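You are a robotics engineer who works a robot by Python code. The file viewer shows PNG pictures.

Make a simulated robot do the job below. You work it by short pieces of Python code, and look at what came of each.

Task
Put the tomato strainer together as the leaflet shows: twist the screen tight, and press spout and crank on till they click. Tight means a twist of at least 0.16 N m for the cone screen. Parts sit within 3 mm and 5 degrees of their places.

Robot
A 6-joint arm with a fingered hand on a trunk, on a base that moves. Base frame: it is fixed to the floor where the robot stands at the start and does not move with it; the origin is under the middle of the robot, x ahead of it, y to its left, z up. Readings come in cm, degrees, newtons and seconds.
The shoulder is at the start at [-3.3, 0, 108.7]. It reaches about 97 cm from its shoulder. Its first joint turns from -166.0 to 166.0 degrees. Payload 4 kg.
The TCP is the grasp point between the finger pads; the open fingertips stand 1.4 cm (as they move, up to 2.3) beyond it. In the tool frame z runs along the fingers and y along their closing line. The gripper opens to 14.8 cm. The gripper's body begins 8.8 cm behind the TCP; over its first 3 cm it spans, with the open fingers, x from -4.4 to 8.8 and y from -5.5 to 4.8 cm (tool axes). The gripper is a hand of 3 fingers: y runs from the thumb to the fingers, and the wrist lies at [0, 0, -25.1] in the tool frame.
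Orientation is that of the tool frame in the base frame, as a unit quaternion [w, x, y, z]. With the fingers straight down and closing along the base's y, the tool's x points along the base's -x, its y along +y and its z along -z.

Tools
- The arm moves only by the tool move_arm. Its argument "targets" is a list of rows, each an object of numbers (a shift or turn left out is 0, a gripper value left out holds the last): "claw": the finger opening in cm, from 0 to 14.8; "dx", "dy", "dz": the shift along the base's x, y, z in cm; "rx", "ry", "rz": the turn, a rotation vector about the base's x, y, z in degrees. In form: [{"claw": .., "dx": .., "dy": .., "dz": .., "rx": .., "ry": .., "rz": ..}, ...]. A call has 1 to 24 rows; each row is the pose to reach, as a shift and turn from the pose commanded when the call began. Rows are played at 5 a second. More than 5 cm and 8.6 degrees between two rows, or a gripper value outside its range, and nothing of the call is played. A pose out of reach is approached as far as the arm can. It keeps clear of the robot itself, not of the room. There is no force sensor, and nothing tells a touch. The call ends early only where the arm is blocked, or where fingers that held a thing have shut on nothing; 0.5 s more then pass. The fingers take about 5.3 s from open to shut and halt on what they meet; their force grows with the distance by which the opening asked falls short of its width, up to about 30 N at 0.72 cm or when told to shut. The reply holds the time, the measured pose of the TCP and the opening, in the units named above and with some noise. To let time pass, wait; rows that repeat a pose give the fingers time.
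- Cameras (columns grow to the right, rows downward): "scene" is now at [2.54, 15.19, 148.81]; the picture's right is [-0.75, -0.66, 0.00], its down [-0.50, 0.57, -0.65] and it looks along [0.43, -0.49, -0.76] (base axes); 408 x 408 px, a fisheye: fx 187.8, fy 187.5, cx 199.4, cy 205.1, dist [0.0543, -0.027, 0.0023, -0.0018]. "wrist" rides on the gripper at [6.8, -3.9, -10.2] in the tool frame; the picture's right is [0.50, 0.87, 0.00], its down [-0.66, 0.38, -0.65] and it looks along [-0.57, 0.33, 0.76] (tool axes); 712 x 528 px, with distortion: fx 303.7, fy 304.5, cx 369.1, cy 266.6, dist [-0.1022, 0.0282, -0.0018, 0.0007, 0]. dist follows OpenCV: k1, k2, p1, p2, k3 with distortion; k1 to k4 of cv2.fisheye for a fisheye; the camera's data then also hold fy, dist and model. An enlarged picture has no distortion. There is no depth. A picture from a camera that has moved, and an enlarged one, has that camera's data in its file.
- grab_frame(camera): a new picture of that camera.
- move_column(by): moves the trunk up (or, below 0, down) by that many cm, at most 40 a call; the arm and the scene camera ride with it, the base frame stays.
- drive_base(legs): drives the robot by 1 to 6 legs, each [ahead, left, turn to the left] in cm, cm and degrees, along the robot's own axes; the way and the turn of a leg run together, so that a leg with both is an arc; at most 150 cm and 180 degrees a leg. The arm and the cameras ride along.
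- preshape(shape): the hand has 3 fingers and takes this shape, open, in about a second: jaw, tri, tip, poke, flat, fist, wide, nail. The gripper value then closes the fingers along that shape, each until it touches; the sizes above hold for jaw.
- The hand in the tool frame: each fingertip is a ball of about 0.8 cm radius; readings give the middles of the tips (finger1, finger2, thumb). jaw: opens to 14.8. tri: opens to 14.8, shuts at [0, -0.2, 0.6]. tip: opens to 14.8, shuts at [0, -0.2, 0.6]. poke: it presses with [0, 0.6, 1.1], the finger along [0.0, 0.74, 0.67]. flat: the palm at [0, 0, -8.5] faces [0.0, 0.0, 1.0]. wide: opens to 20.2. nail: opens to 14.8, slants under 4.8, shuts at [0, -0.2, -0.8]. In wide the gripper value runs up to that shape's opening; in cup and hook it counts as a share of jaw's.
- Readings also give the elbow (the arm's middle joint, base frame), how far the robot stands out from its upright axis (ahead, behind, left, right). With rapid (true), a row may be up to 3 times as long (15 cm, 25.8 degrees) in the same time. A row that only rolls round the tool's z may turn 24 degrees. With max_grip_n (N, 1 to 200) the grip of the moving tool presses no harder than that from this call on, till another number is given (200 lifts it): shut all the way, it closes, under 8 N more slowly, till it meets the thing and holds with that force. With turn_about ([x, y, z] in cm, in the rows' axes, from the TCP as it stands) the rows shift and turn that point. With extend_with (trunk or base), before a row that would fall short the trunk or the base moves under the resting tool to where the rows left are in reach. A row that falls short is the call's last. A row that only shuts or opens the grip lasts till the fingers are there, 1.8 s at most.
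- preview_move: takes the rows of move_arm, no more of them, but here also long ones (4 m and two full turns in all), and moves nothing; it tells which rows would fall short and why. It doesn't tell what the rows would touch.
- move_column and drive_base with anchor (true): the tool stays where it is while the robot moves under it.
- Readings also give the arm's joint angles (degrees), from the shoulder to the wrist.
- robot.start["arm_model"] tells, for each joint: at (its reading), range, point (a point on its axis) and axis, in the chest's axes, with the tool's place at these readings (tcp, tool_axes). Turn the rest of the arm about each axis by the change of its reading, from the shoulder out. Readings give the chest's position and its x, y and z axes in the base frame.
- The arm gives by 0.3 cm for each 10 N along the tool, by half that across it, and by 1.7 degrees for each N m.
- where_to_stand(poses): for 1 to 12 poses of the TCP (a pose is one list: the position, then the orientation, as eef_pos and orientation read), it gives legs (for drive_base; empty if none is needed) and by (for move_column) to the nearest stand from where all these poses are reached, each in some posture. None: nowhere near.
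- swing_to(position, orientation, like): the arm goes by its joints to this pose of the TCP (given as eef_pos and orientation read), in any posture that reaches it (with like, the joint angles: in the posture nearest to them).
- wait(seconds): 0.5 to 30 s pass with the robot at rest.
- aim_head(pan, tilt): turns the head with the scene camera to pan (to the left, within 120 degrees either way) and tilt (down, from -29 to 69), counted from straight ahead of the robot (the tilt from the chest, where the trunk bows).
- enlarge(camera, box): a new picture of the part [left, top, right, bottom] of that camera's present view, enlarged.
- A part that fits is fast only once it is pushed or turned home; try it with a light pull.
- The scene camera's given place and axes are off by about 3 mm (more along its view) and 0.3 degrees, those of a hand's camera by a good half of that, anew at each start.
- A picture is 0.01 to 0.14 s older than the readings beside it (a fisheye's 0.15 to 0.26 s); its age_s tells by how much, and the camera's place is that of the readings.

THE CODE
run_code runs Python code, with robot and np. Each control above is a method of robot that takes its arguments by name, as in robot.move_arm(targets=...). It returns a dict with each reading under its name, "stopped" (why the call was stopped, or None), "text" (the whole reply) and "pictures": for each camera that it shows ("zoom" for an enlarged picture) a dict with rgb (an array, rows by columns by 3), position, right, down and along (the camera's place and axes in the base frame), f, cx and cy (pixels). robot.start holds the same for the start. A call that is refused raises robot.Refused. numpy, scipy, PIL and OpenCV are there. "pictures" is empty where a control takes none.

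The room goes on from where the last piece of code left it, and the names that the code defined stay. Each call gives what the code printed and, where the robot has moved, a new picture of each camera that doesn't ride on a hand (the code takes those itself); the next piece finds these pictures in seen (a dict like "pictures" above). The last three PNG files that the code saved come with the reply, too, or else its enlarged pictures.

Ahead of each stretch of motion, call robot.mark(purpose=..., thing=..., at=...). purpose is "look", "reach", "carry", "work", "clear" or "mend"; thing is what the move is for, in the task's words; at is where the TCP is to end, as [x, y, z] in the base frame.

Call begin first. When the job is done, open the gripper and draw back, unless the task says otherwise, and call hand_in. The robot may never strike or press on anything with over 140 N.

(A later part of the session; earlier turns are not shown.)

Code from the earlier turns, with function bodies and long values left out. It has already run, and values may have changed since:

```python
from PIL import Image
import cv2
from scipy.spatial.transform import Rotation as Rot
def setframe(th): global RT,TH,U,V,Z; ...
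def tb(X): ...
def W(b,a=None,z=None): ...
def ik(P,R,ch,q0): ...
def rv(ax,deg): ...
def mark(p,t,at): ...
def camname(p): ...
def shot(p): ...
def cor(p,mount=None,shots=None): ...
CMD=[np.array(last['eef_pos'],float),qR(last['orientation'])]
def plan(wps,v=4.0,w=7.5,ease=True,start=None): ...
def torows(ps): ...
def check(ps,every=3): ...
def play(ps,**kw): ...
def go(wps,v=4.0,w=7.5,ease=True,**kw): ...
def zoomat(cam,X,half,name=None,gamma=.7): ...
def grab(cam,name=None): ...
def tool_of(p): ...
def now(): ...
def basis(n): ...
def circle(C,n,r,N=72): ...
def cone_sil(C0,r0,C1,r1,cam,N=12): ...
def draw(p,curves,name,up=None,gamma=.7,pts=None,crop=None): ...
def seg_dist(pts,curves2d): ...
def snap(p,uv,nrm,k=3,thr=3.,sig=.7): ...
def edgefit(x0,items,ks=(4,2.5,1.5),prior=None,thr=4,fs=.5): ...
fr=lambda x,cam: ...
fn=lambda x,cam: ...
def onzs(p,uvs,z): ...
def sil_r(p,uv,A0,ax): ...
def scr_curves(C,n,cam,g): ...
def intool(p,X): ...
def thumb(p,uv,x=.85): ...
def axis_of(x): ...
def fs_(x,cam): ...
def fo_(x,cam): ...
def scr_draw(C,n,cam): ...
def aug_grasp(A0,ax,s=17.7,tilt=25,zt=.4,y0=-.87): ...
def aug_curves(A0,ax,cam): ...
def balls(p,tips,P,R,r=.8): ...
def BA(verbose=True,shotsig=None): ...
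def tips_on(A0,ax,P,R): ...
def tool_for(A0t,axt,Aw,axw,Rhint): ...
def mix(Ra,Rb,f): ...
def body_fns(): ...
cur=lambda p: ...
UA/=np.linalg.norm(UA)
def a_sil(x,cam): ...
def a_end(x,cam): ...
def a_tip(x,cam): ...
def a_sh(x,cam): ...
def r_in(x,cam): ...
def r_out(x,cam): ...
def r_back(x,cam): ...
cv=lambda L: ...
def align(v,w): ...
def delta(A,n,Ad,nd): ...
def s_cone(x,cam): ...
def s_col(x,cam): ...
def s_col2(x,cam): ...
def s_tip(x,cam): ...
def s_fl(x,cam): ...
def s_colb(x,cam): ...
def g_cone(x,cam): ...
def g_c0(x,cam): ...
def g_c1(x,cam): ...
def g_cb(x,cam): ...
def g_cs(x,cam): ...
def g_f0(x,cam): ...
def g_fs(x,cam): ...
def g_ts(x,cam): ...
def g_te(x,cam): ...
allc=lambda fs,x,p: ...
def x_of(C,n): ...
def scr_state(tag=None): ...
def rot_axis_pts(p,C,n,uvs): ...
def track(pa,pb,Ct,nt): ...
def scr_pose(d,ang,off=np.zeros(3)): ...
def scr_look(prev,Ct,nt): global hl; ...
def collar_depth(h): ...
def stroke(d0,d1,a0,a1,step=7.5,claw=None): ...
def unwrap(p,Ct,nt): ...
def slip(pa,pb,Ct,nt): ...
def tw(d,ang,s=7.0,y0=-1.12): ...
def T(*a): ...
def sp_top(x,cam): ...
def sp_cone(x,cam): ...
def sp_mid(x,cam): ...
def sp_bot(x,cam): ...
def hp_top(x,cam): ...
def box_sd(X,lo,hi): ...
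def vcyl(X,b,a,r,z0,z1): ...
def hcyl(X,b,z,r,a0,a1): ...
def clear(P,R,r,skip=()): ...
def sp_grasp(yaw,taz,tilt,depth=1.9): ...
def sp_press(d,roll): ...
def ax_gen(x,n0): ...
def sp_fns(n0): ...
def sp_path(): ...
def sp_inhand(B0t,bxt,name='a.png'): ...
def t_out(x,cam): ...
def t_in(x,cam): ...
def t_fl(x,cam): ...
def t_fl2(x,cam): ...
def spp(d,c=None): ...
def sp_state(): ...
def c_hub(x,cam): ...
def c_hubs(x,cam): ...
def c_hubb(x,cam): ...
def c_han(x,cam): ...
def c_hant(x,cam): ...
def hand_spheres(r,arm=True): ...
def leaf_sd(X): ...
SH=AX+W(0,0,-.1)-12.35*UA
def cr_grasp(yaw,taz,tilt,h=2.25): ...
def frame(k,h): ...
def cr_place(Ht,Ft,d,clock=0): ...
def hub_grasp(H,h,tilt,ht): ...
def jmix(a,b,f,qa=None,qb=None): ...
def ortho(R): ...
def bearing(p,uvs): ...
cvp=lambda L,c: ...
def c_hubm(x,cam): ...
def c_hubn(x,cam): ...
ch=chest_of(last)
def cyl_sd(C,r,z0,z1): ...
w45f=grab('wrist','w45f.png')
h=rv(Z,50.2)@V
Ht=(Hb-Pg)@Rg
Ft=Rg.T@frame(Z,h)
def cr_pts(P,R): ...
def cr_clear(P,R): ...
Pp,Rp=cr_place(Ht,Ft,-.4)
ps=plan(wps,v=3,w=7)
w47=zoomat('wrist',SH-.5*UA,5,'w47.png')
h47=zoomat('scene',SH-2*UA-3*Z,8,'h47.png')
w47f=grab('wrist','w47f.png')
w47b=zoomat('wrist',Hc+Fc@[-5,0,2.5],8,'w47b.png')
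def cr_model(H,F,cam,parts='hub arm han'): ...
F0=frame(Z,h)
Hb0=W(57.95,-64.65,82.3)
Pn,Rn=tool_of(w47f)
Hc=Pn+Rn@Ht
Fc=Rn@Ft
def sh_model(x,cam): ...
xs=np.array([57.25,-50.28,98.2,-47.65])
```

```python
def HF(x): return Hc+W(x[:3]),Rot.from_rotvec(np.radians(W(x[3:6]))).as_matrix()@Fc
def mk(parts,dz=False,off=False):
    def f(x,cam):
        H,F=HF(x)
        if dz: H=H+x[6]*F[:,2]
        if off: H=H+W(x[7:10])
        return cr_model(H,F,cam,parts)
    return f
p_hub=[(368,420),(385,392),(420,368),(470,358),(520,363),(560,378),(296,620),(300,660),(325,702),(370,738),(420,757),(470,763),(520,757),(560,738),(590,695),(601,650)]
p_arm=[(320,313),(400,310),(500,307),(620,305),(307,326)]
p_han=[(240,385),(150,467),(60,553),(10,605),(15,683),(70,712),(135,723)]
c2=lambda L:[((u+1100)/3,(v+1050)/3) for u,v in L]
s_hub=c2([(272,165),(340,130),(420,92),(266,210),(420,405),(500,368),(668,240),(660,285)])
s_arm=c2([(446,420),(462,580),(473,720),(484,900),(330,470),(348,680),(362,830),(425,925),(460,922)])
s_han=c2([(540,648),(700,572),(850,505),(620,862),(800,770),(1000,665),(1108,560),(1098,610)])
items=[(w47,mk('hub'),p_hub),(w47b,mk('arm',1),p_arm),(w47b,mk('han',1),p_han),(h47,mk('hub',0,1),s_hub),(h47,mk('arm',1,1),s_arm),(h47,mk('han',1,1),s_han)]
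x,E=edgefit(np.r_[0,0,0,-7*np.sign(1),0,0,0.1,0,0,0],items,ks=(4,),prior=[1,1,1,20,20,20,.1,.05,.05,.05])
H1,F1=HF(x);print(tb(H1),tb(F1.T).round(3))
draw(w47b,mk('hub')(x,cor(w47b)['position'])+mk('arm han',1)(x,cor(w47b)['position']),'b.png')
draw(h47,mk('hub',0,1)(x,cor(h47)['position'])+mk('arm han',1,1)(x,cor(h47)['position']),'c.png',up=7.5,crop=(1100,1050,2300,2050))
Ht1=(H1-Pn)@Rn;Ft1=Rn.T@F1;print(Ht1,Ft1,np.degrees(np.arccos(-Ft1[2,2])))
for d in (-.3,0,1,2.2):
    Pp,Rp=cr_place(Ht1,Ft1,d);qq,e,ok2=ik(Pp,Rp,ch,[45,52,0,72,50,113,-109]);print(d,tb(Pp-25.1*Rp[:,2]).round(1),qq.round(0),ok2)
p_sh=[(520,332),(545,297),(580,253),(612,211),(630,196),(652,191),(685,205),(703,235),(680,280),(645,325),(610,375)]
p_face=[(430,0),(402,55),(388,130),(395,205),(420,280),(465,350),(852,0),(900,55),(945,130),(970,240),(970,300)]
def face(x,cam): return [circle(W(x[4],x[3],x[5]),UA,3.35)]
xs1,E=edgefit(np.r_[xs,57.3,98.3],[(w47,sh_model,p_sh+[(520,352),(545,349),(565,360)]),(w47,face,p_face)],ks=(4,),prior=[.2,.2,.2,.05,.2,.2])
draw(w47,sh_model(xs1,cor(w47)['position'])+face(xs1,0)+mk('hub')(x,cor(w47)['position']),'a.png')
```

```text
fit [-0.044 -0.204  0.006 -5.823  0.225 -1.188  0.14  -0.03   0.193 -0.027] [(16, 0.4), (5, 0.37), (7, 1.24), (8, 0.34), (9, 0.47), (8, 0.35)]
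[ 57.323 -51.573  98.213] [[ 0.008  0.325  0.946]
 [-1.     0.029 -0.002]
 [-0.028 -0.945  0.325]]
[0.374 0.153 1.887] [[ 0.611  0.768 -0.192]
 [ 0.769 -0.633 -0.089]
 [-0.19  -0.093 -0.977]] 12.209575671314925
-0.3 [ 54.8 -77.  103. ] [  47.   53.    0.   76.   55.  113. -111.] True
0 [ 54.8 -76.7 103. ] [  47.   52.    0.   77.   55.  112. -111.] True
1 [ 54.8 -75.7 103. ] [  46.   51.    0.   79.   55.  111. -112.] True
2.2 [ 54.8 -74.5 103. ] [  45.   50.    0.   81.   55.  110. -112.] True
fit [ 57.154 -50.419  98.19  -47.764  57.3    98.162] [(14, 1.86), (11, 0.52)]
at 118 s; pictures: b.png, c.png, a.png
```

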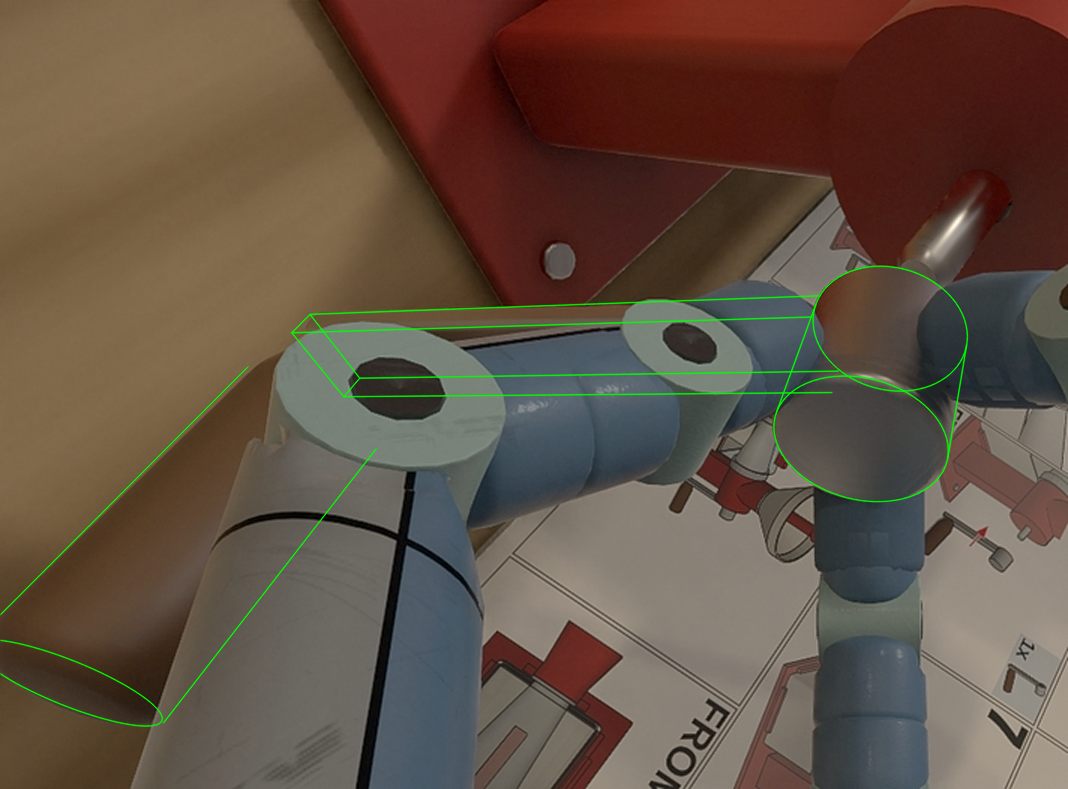

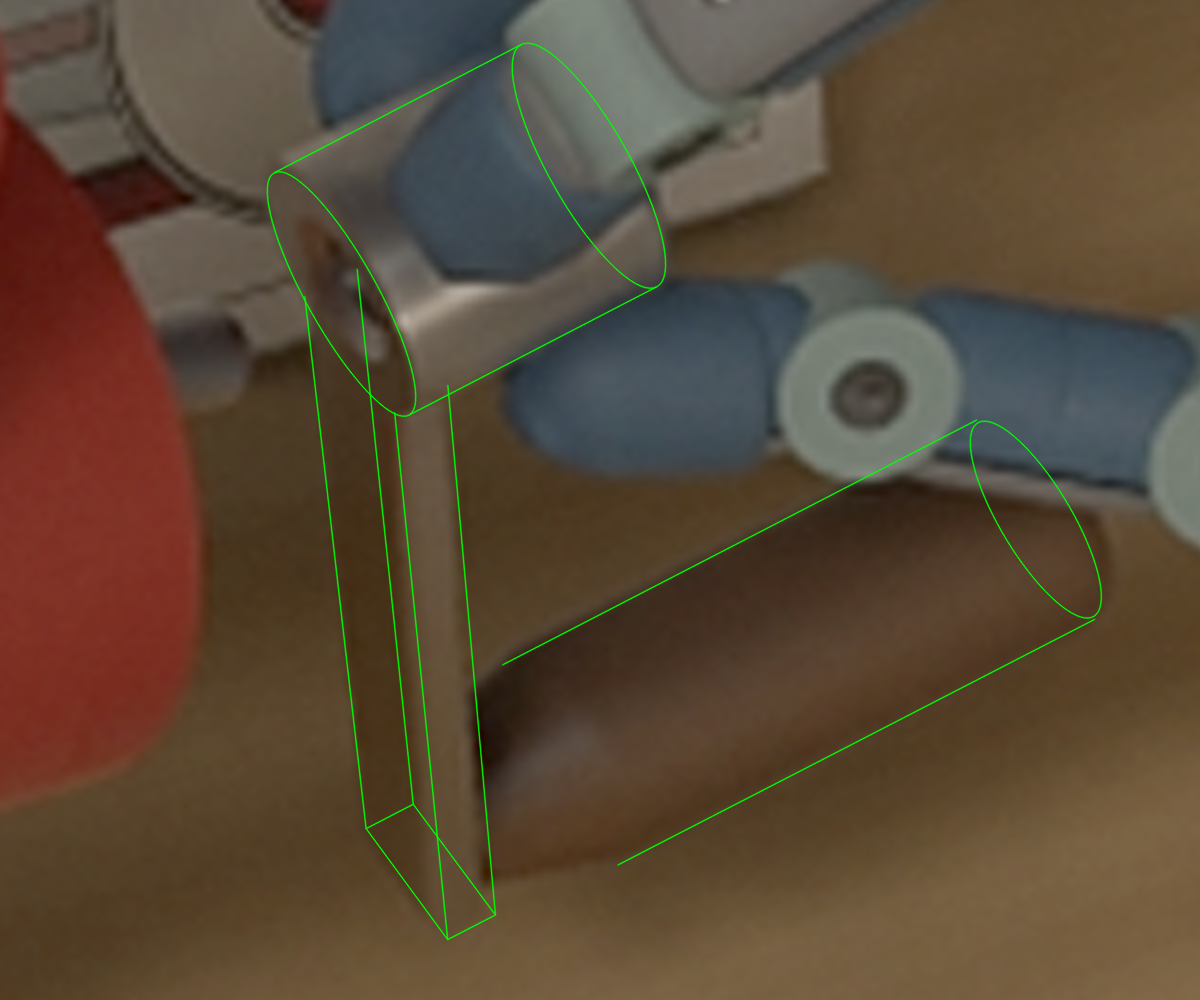

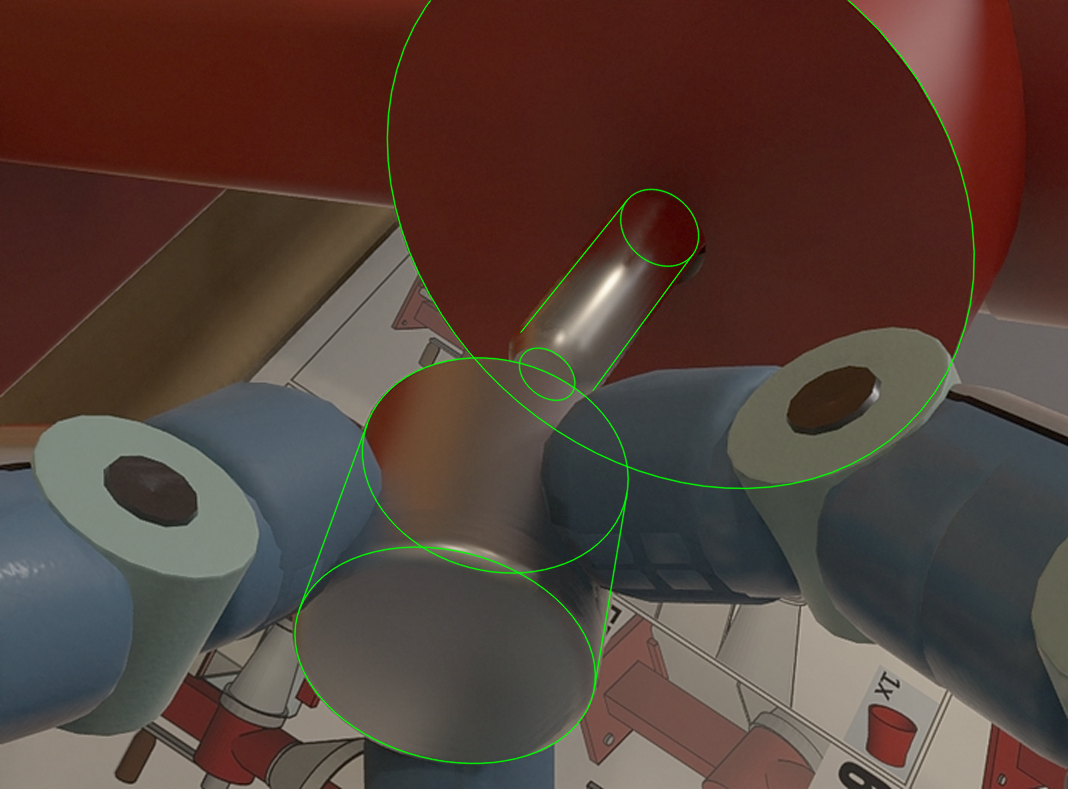

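```python
SHc=CMD[0]+CMD[1]@Ht1+W(-.18,1.13,-.02);print(tb(SHc))
def crp(d,extra=0,Ht_=None,Ft_=None):
    Ht_=Ht1 if Ht_ is None else Ht_;Ft_=Ft1 if Ft_ is None else Ft_
    R=rv(V,-extra)@frame(-UA,Z)@Ft_.T;return SHc+d*UA-R@Ht_,R
P1,R1=crp(-.25,3);print(tb(P1-25.1*R1[:,2]))
ps=plan([(P1,R1)],v=1,w=5.5);check(ps,1)
r=play(ps)
Pn,Rn=now()
w48=zoomat('wrist',SH-.5*UA,5,'w48.png')
Hc=Pn+Rn@Ht1;Fc=Rn@Ft1
w48b=zoomat('wrist',Hc+Fc@[-5,0,2.5],8.3)
h48=zoomat('scene',SH-2*UA-3*Z,8)
x0=np.r_[np.zeros(6),x[6:]]
draw(w48b,mk('hub')(x0,cor(w48b)['position'])+mk('arm han',1)(x0,cor(w48b)['position'])+sh_model(xs1,cor(w48b)['position']),'b.png')
draw(h48,mk('hub',0,1)(x0,cor(h48)['position'])+mk('arm han',1,1)(x0,cor(h48)['position']),'c.png',up=7.5,crop=(1100,1050,2300,2050));
```

```text
[ 57.019 -50.354  98.186]
[ 54.587 -76.77  104.346]
0 [ 57.1 -53.2  98.7] [  47.   44.    0.   81.   48.  101. -111.] 0.0 True wrist [ 54.4 -75.4 110.1]
1 [ 57.1 -52.9  98.6] [  47.   47.    0.   80.   50.  105. -111.] 0.0 True wrist [ 54.4 -76.1 107.8]
2 [ 57.  -52.6  98.4] [  47.   49.    0.   78.   52.  109. -111.] 0.0 True wrist [ 54.5 -76.6 105.4]
3 [ 57.  -52.5  98.3] [  47.   51.    0.   78.   53.  110. -111.] 0.0 True wrist [ 54.6 -76.8 104.3]
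t 119.7 stopped None tcp(b,a,z) [ 57.03 -52.59  98.29] rot [ 68.  -37.7  38.9] w 2.66 q [47.1, 50.7, 0.0, 77.5, 53.4, 110.3, -111.2]
  tips [[1.51, 0.8, 0.4], [-1.55, 0.9, 0.39], [-0.06, -1.75, 0.46]] base [5.7, -35.88, -19.0] chest [0.12, -33.53, 109.27]
  err [ 0.   -0.06 -0.01] [-0.14 -0.16 -0.24]
  cam-tcp [ 57.03 -52.67  98.31] err [ 0.01 -0.14  0.01] [-0.16 -0.23 -0.13]
at 120 s; pictures: scene, w48.png, b.png, c.png
```

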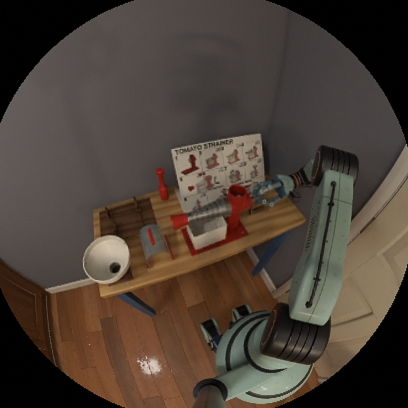

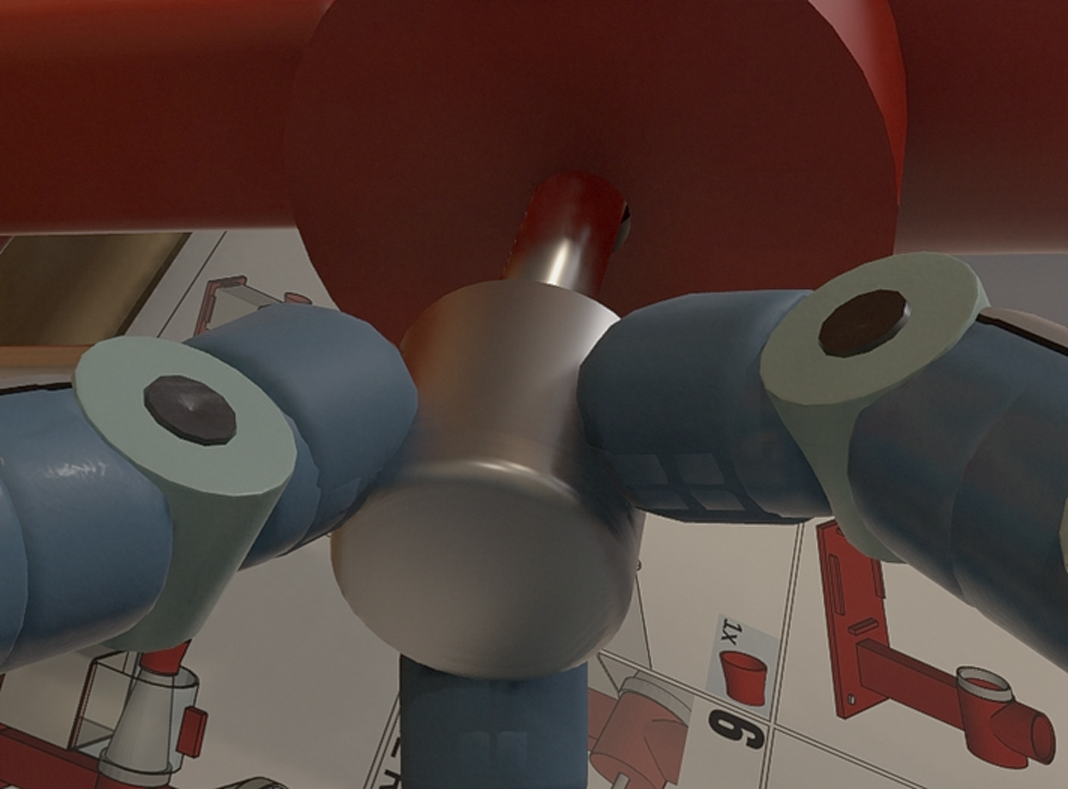

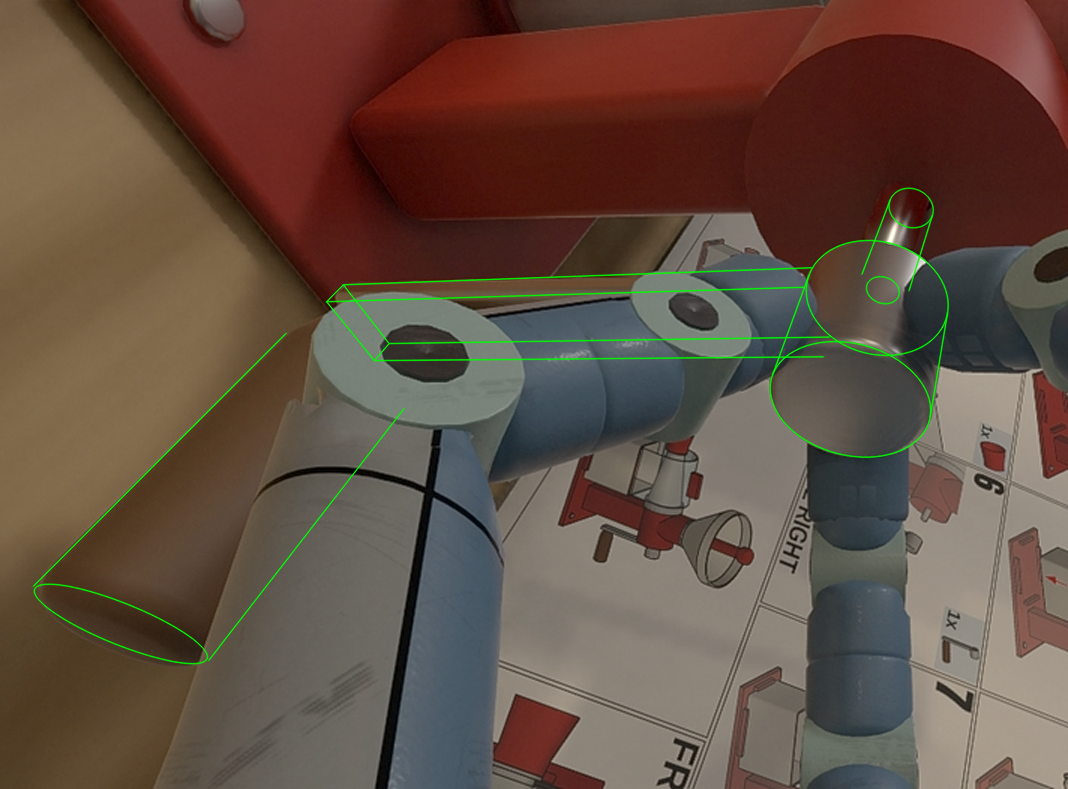

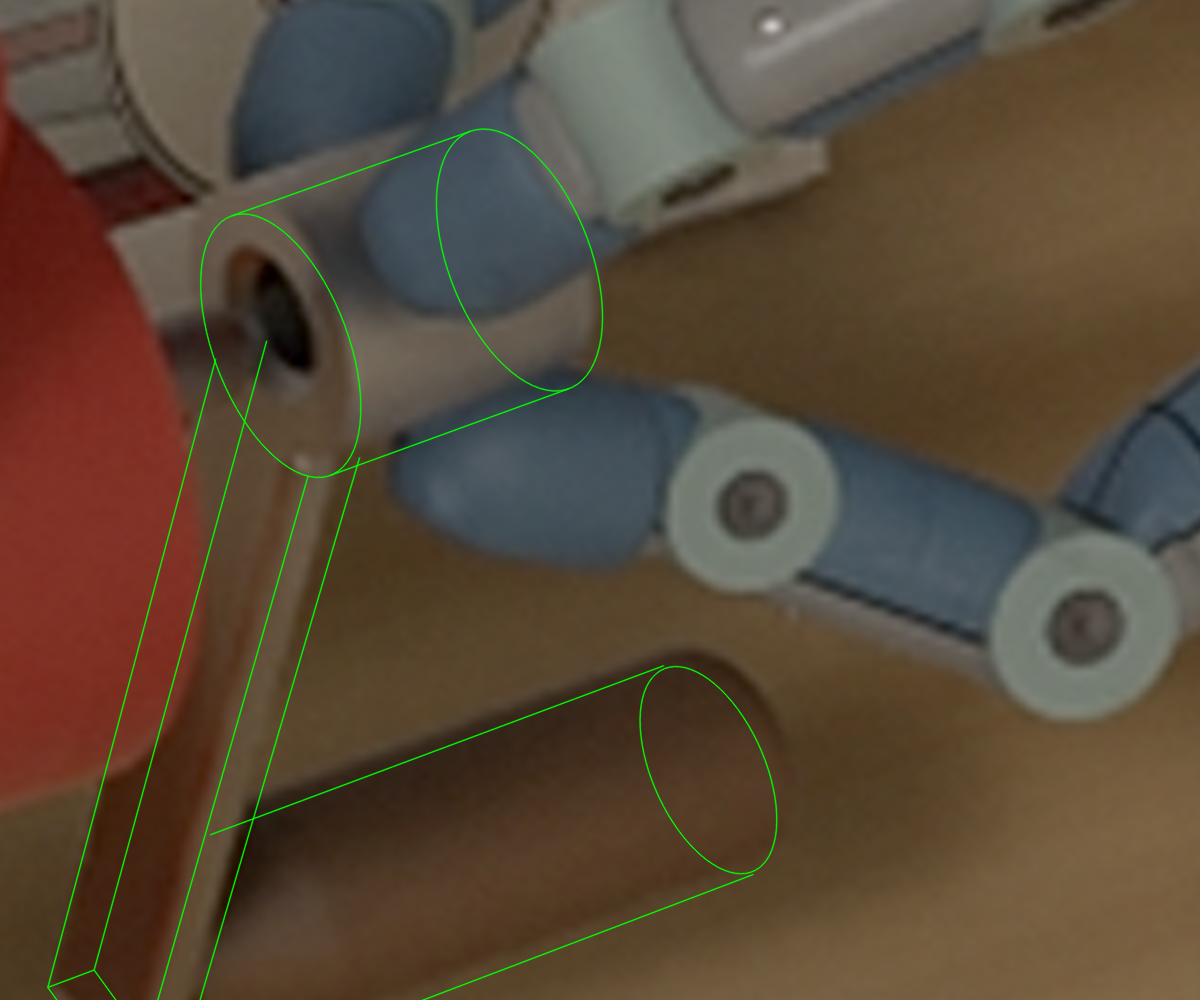

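```python
SHc=SHc+W(-.08,0,-.08)
mark('work','crank',crp(2.6)[0])
ps=[(*crp(d,e),None) for d,e in ((-.05,2.2),(.25,1),(.6,0),(1.0,0),(1.4,0),(1.7,0))]
r=play(ps)
def crlook(n):
    global Hc,Fc,Pn,Rn
    Pn,Rn=now();Hc=Pn+Rn@Ht1;Fc=Rn@Ft1
    a=zoomat('wrist',SH+1*UA,5,'a.png');b=zoomat('wrist',Hc+Fc@[-5,0,2.5],8.6);c=zoomat('scene',SH-2*UA-3*Z,8)
    draw(b,mk('hub')(x0,cor(b)['position'])+mk('arm han',1)(x0,cor(b)['position'])+sh_model(xs1,cor(b)['position'])+face(xs1,0),'b.png')
    draw(c,mk('arm han',1,1)(x0,cor(c)['position']),'c.png',up=4,crop=(100,400,1400,1400));return a,b,c
w49,w49b,h49=crlook(49)
```

```text
t 121.2 stopped None tcp(b,a,z) [ 57.14 -50.44  98.09] rot [ 70.8 -38.8  38. ] w 2.67 q [45.8, 50.5, 0.0, 80.9, 55.0, 110.3, -112.2]
  tips [[1.51, 0.8, 0.4], [-1.55, 0.9, 0.39], [-0.06, -1.75, 0.46]] base [5.7, -35.88, -19.0] chest [0.12, -33.52, 109.27]
  err [ 0.18  0.15 -0.03] [-0.13  0.05 -0.23]
  cam-tcp [ 57.11 -50.57  98.1 ] err [ 0.15  0.02 -0.02] [-0.18  0.14 -0.34]
at 121 s; pictures: scene, a.png, b.png, c.png
```

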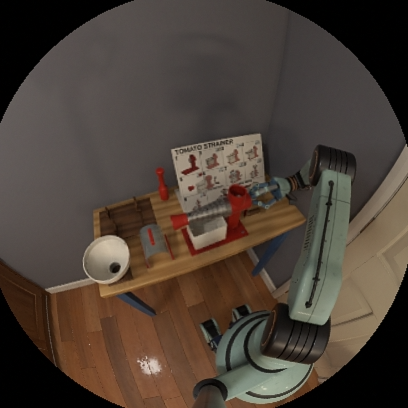

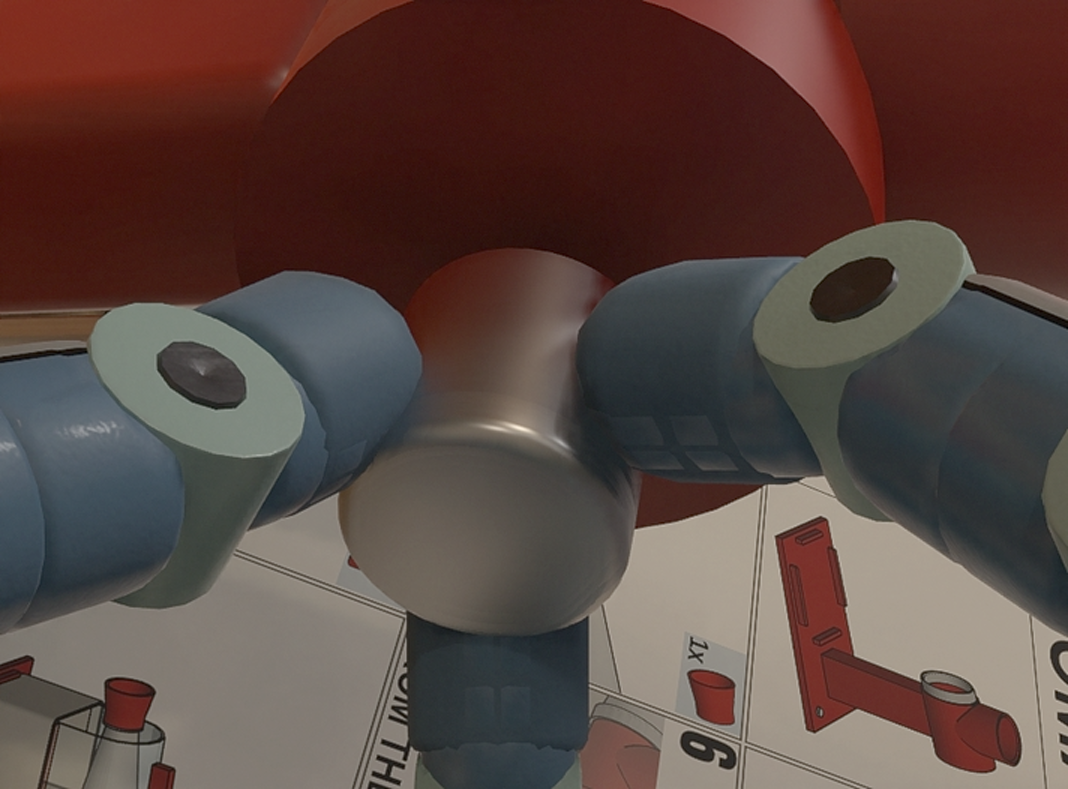

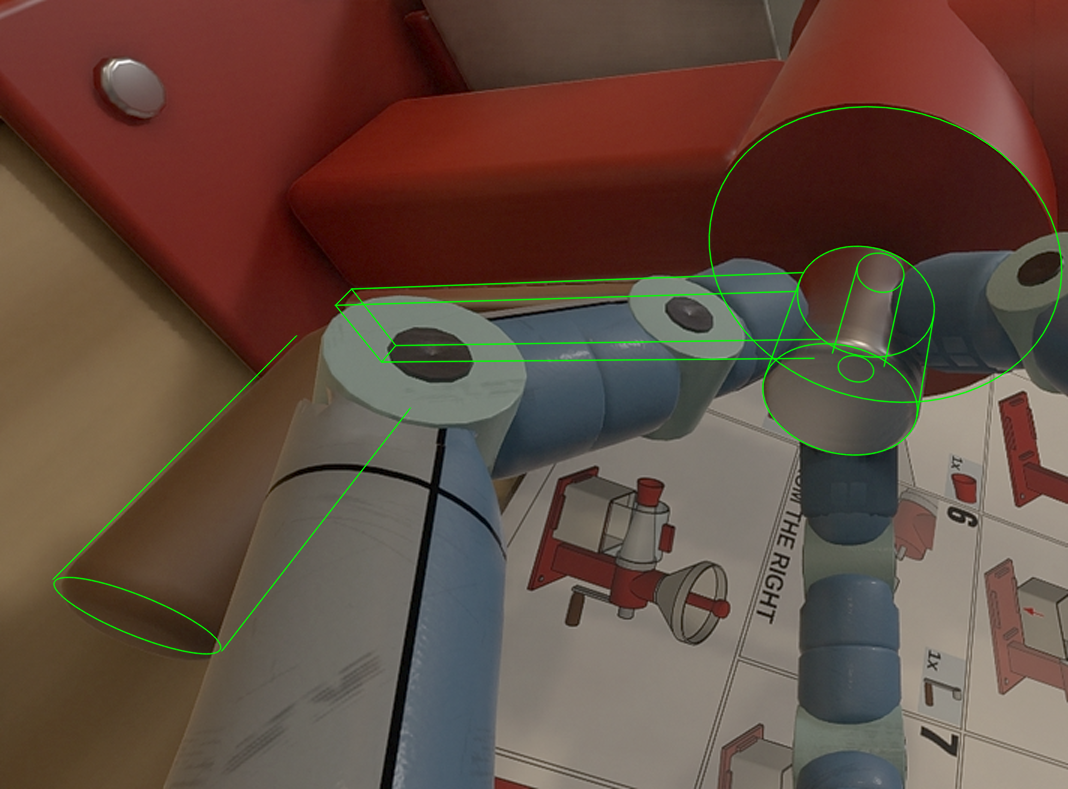

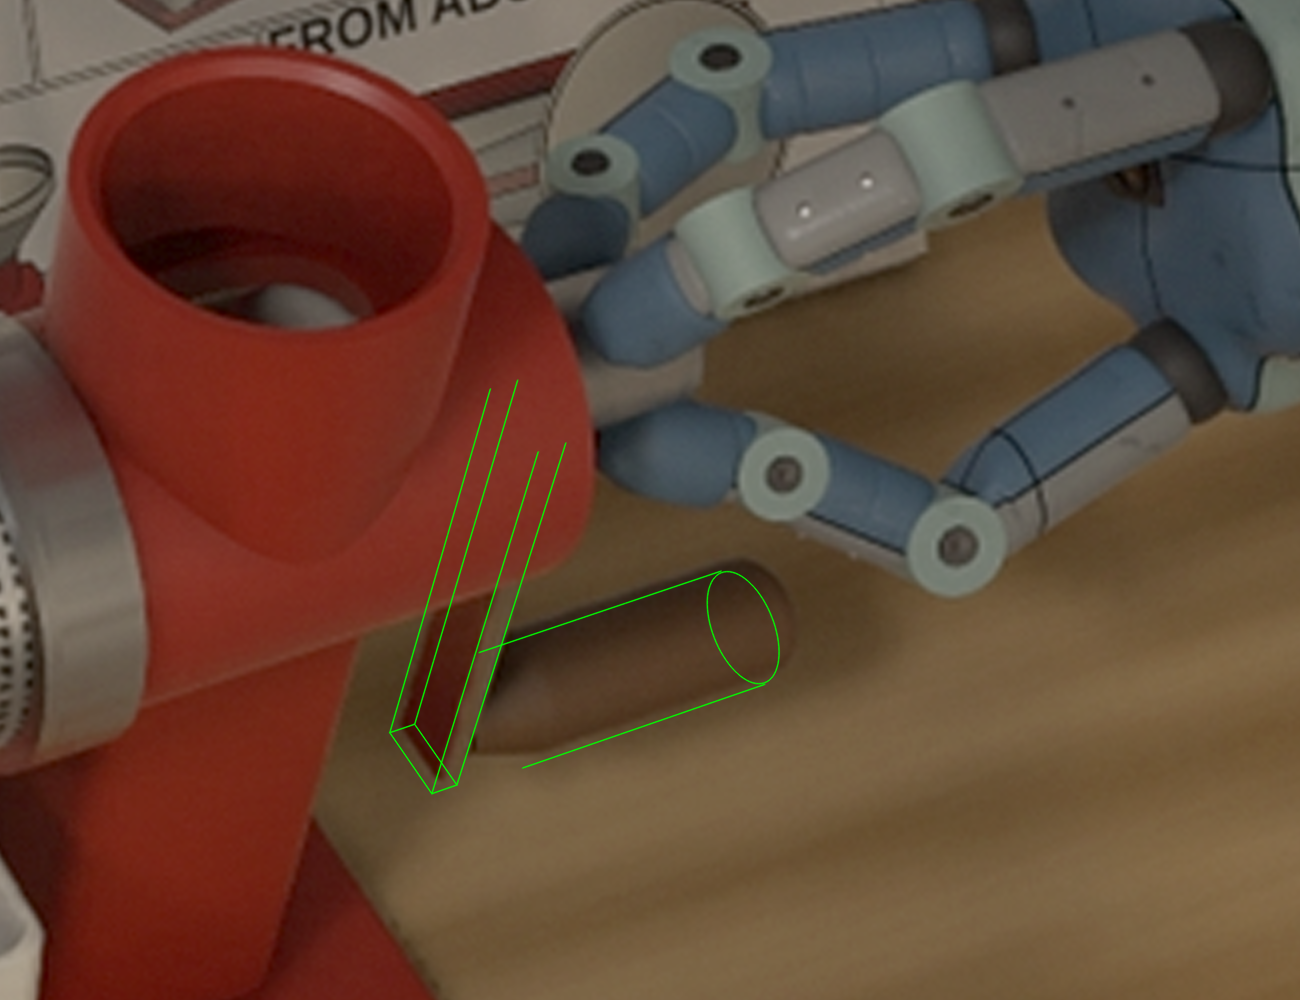

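```python
SHc=SHc+W(.04,0,.02)
r=play([(*crp(d),None) for d in (2.0,2.3,2.55,2.75)])
w50,w50b,h50=crlook(50)
print(tb(Hc))
```

```text
t 122.4 stopped None tcp(b,a,z) [ 57.1  -49.61  98.15] rot [ 70.8 -38.8  38. ] w 2.67 q [45.1, 49.6, 0.0, 82.7, 55.3, 109.3, -112.6]
  tips [[1.51, 0.8, 0.4], [-1.55, 0.9, 0.39], [0.01, -1.64, 0.33]] base [5.7, -35.88, -19.0] chest [0.11, -33.55, 109.27]
  err [ 0.11 -0.08  0.01] [-0.13  0.05 -0.23]
  cam-tcp [ 57.16 -49.77  98.25] err [ 0.16 -0.23  0.11] [-0.19  0.06 -0.21]
[ 57.156 -47.837  98.228]
at 122 s; pictures: scene, a.png, b.png, c.png
```

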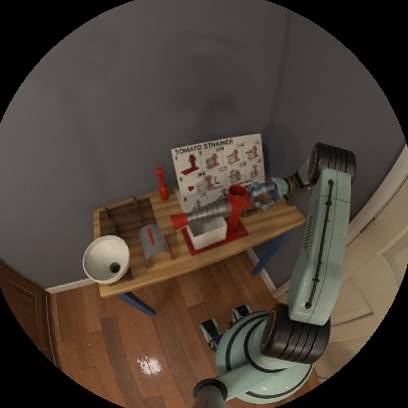

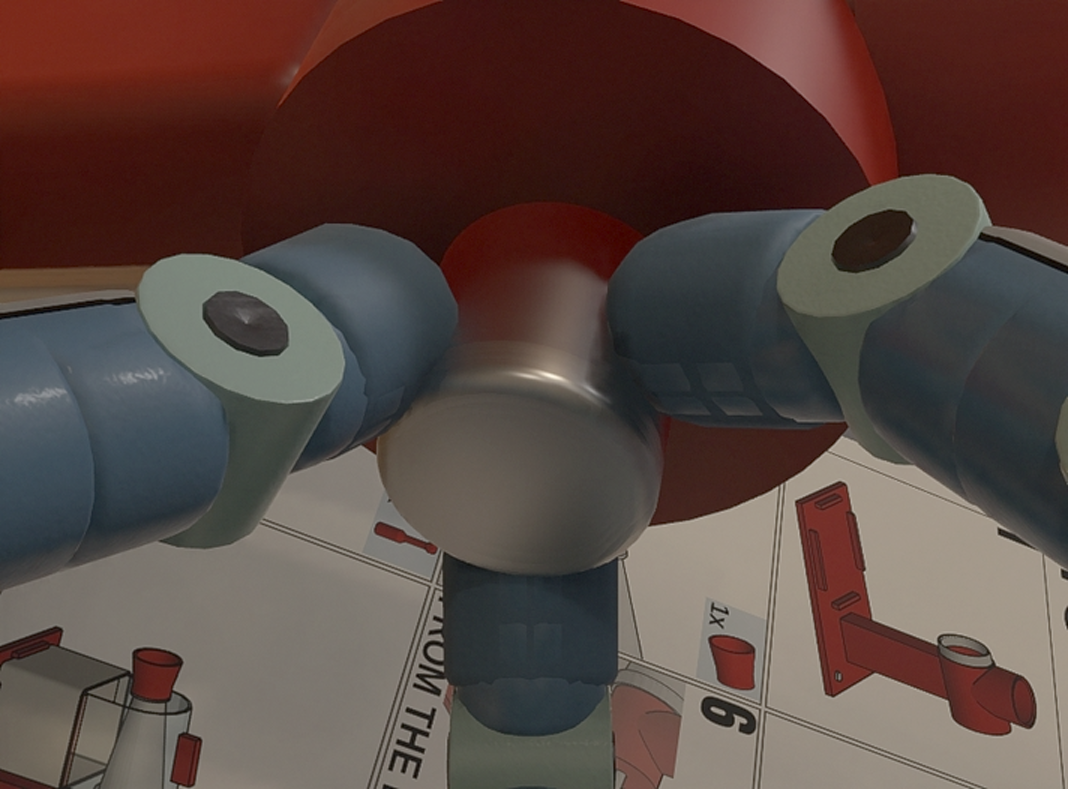

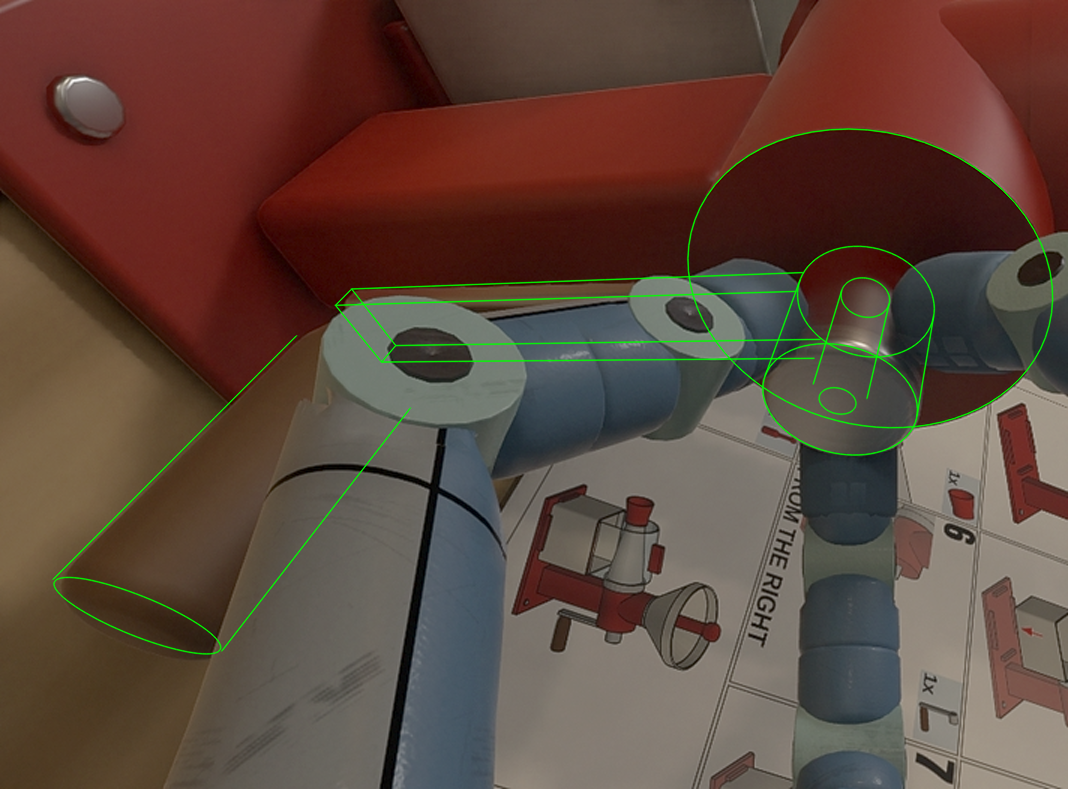

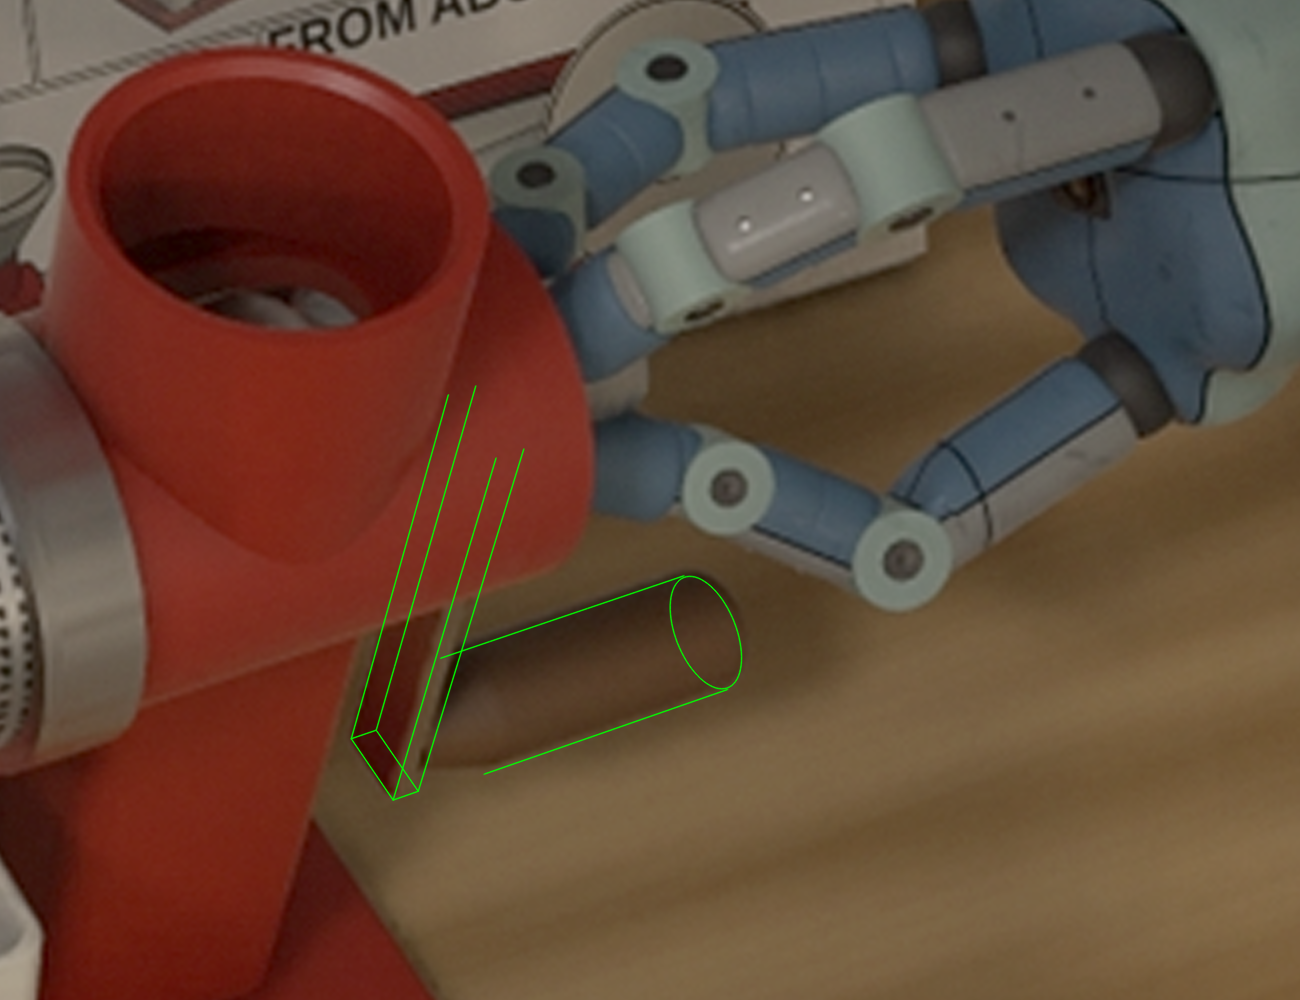

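```python
def crop(p,box,up=8,g=.55):
    im=(255*(p['rgb']/255.)**g).astype(np.uint8);im=im[box[1]:box[3],box[0]:box[2]];return cv2.resize(im,None,fx=up,fy=up,interpolation=cv2.INTER_CUBIC)
bx=(35,135,155,195)
Image.fromarray(np.vstack([crop(p,bx) for p in (h48,h49,h50)])).save('a.png')
h50s=zoomat('scene',W(57.3,-26,98.3),8,'b.png')
w50f=grab('wrist','c.png')
```

```text
at 122 s; pictures: a.png, b.png, c.png
```

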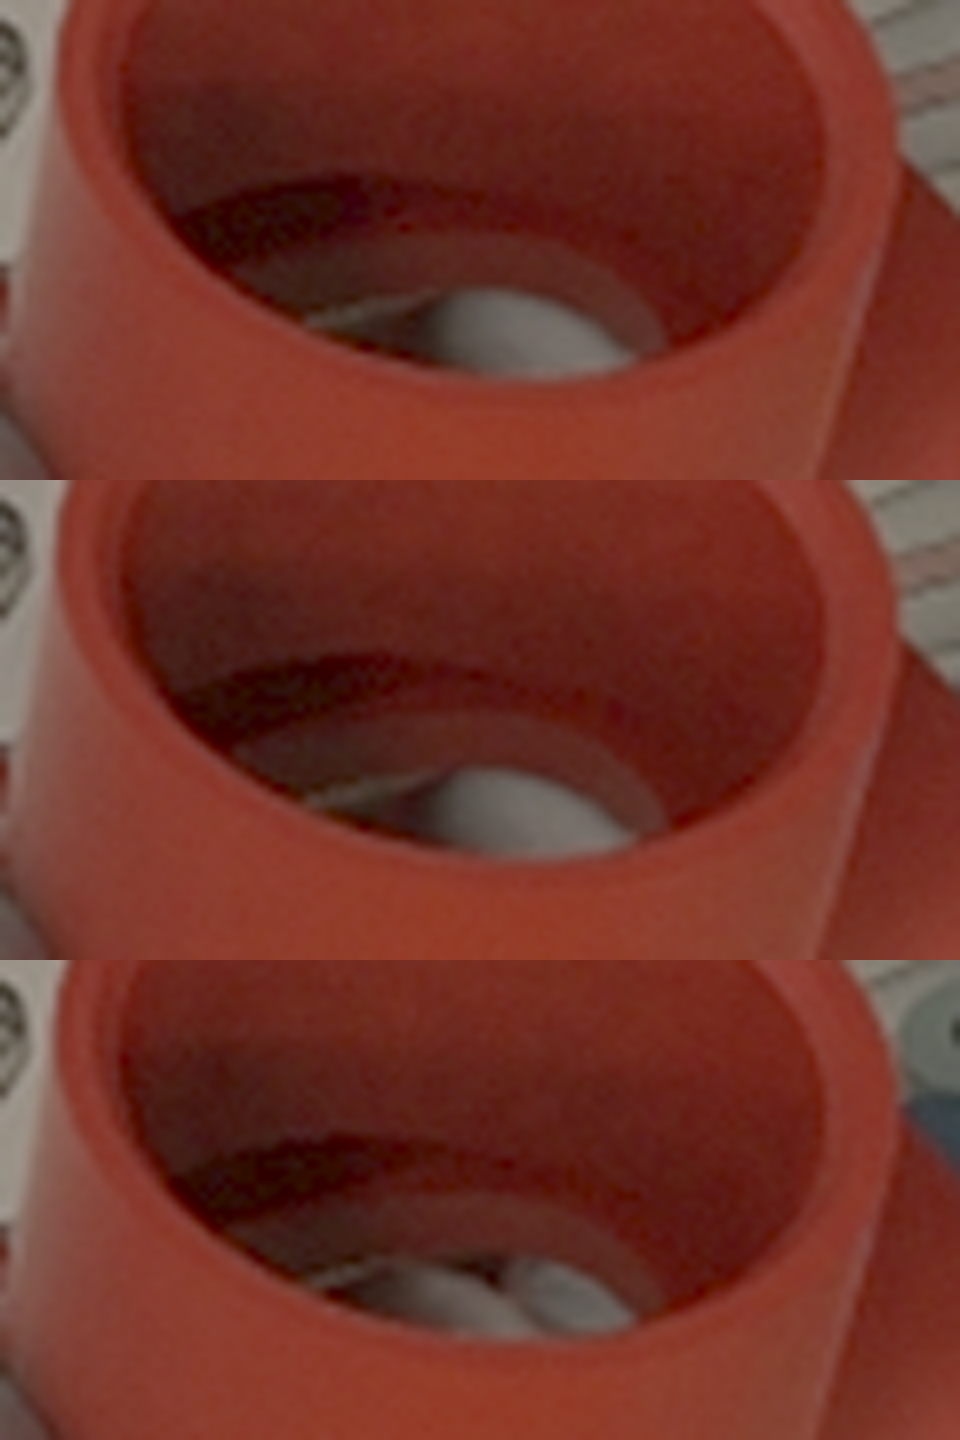

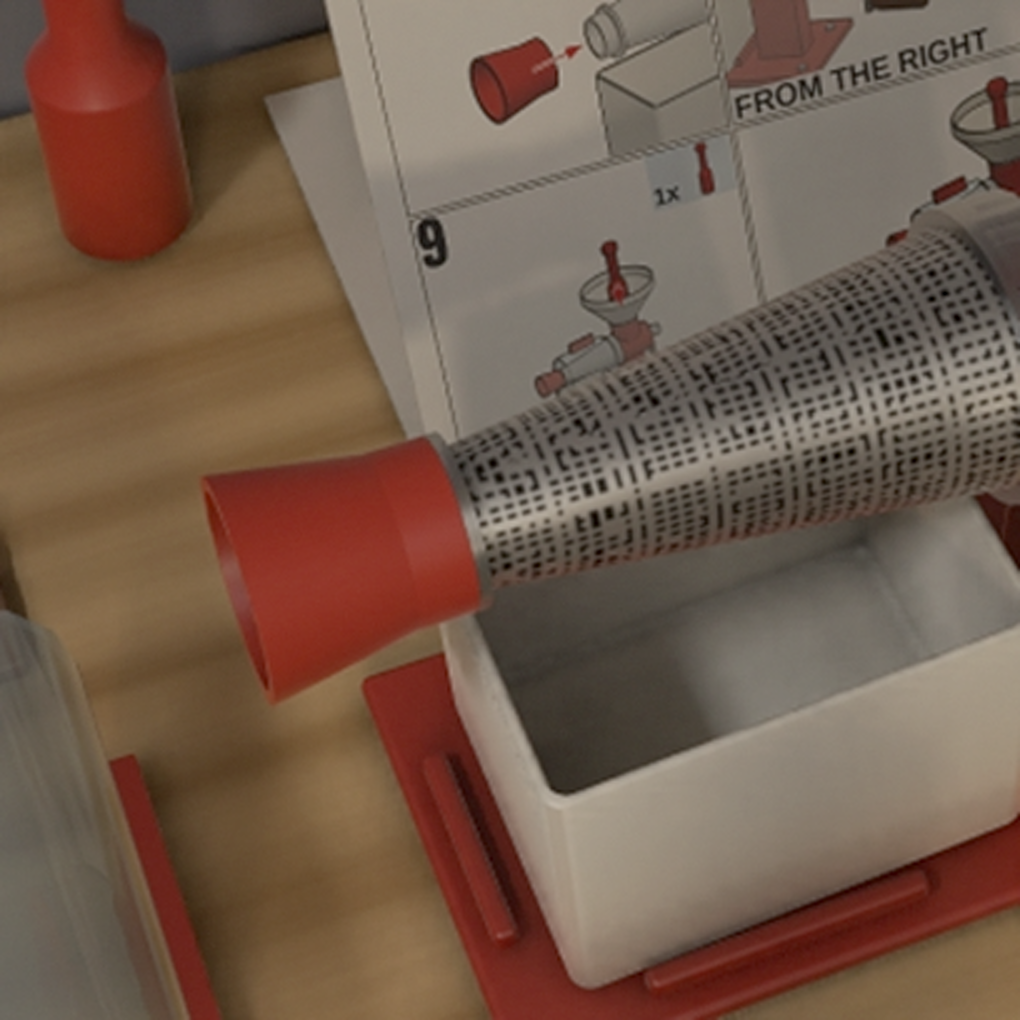

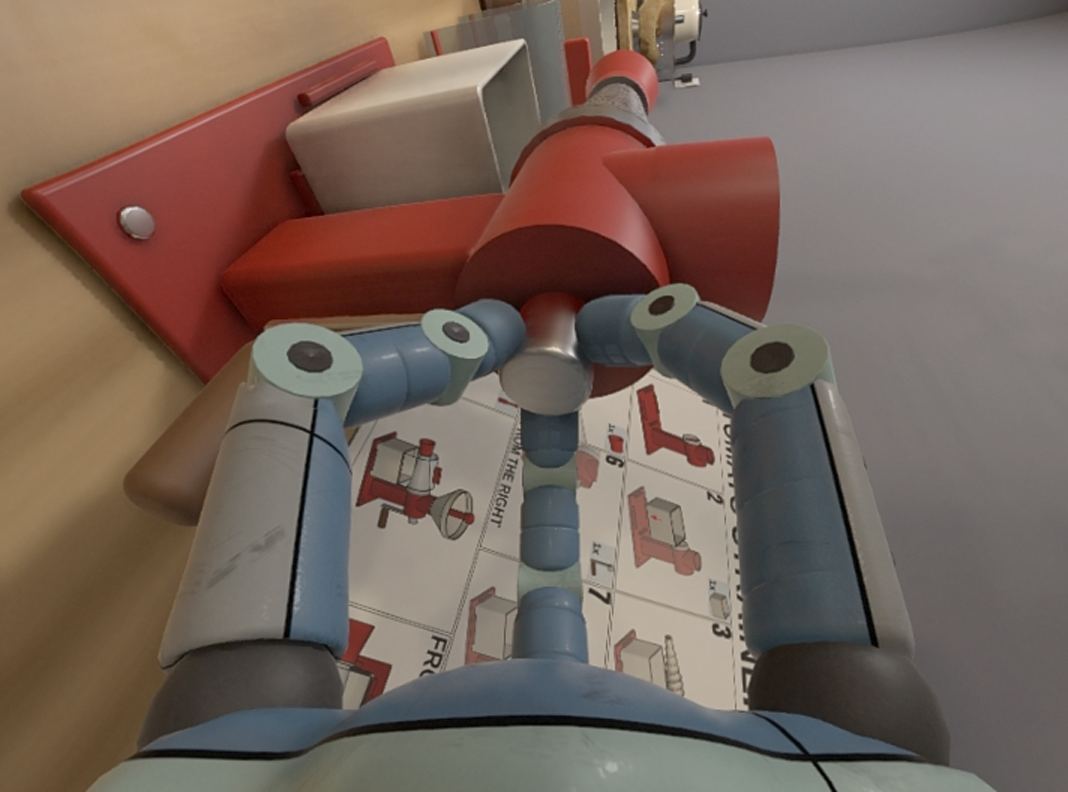

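```python
r=play([(*crp(d),None) for d in (2.95,3.15,3.35)])
w51,w51b,h51=crlook(51)
print(tb(Hc))
Image.fromarray(np.vstack([crop(p,bx) for p in (h49,h50,h51)])).save('a.png')
```

```text
t 123.2 stopped None tcp(b,a,z) [ 57.02 -49.56  98.03] rot [ 70.7 -38.7  38. ] w 2.67 q [44.9, 49.3, 0.0, 83.2, 55.3, 109.0, -112.8]
  tips [[1.51, 0.8, 0.4], [-1.55, 0.9, 0.39], [0.01, -1.64, 0.33]] base [5.69, -35.89, -19.1] chest [-0.05, -33.67, 109.23]
  err [ 0.02 -0.62 -0.11] [-0.21  0.07 -0.22]
  cam-tcp [ 57.28 -49.62  98.11] err [ 0.28 -0.69 -0.03] [-0.11  0.14 -0.31]
[ 57.288 -47.693  98.09 ]
at 123 s; pictures: scene, b.png, c.png, a.png
```

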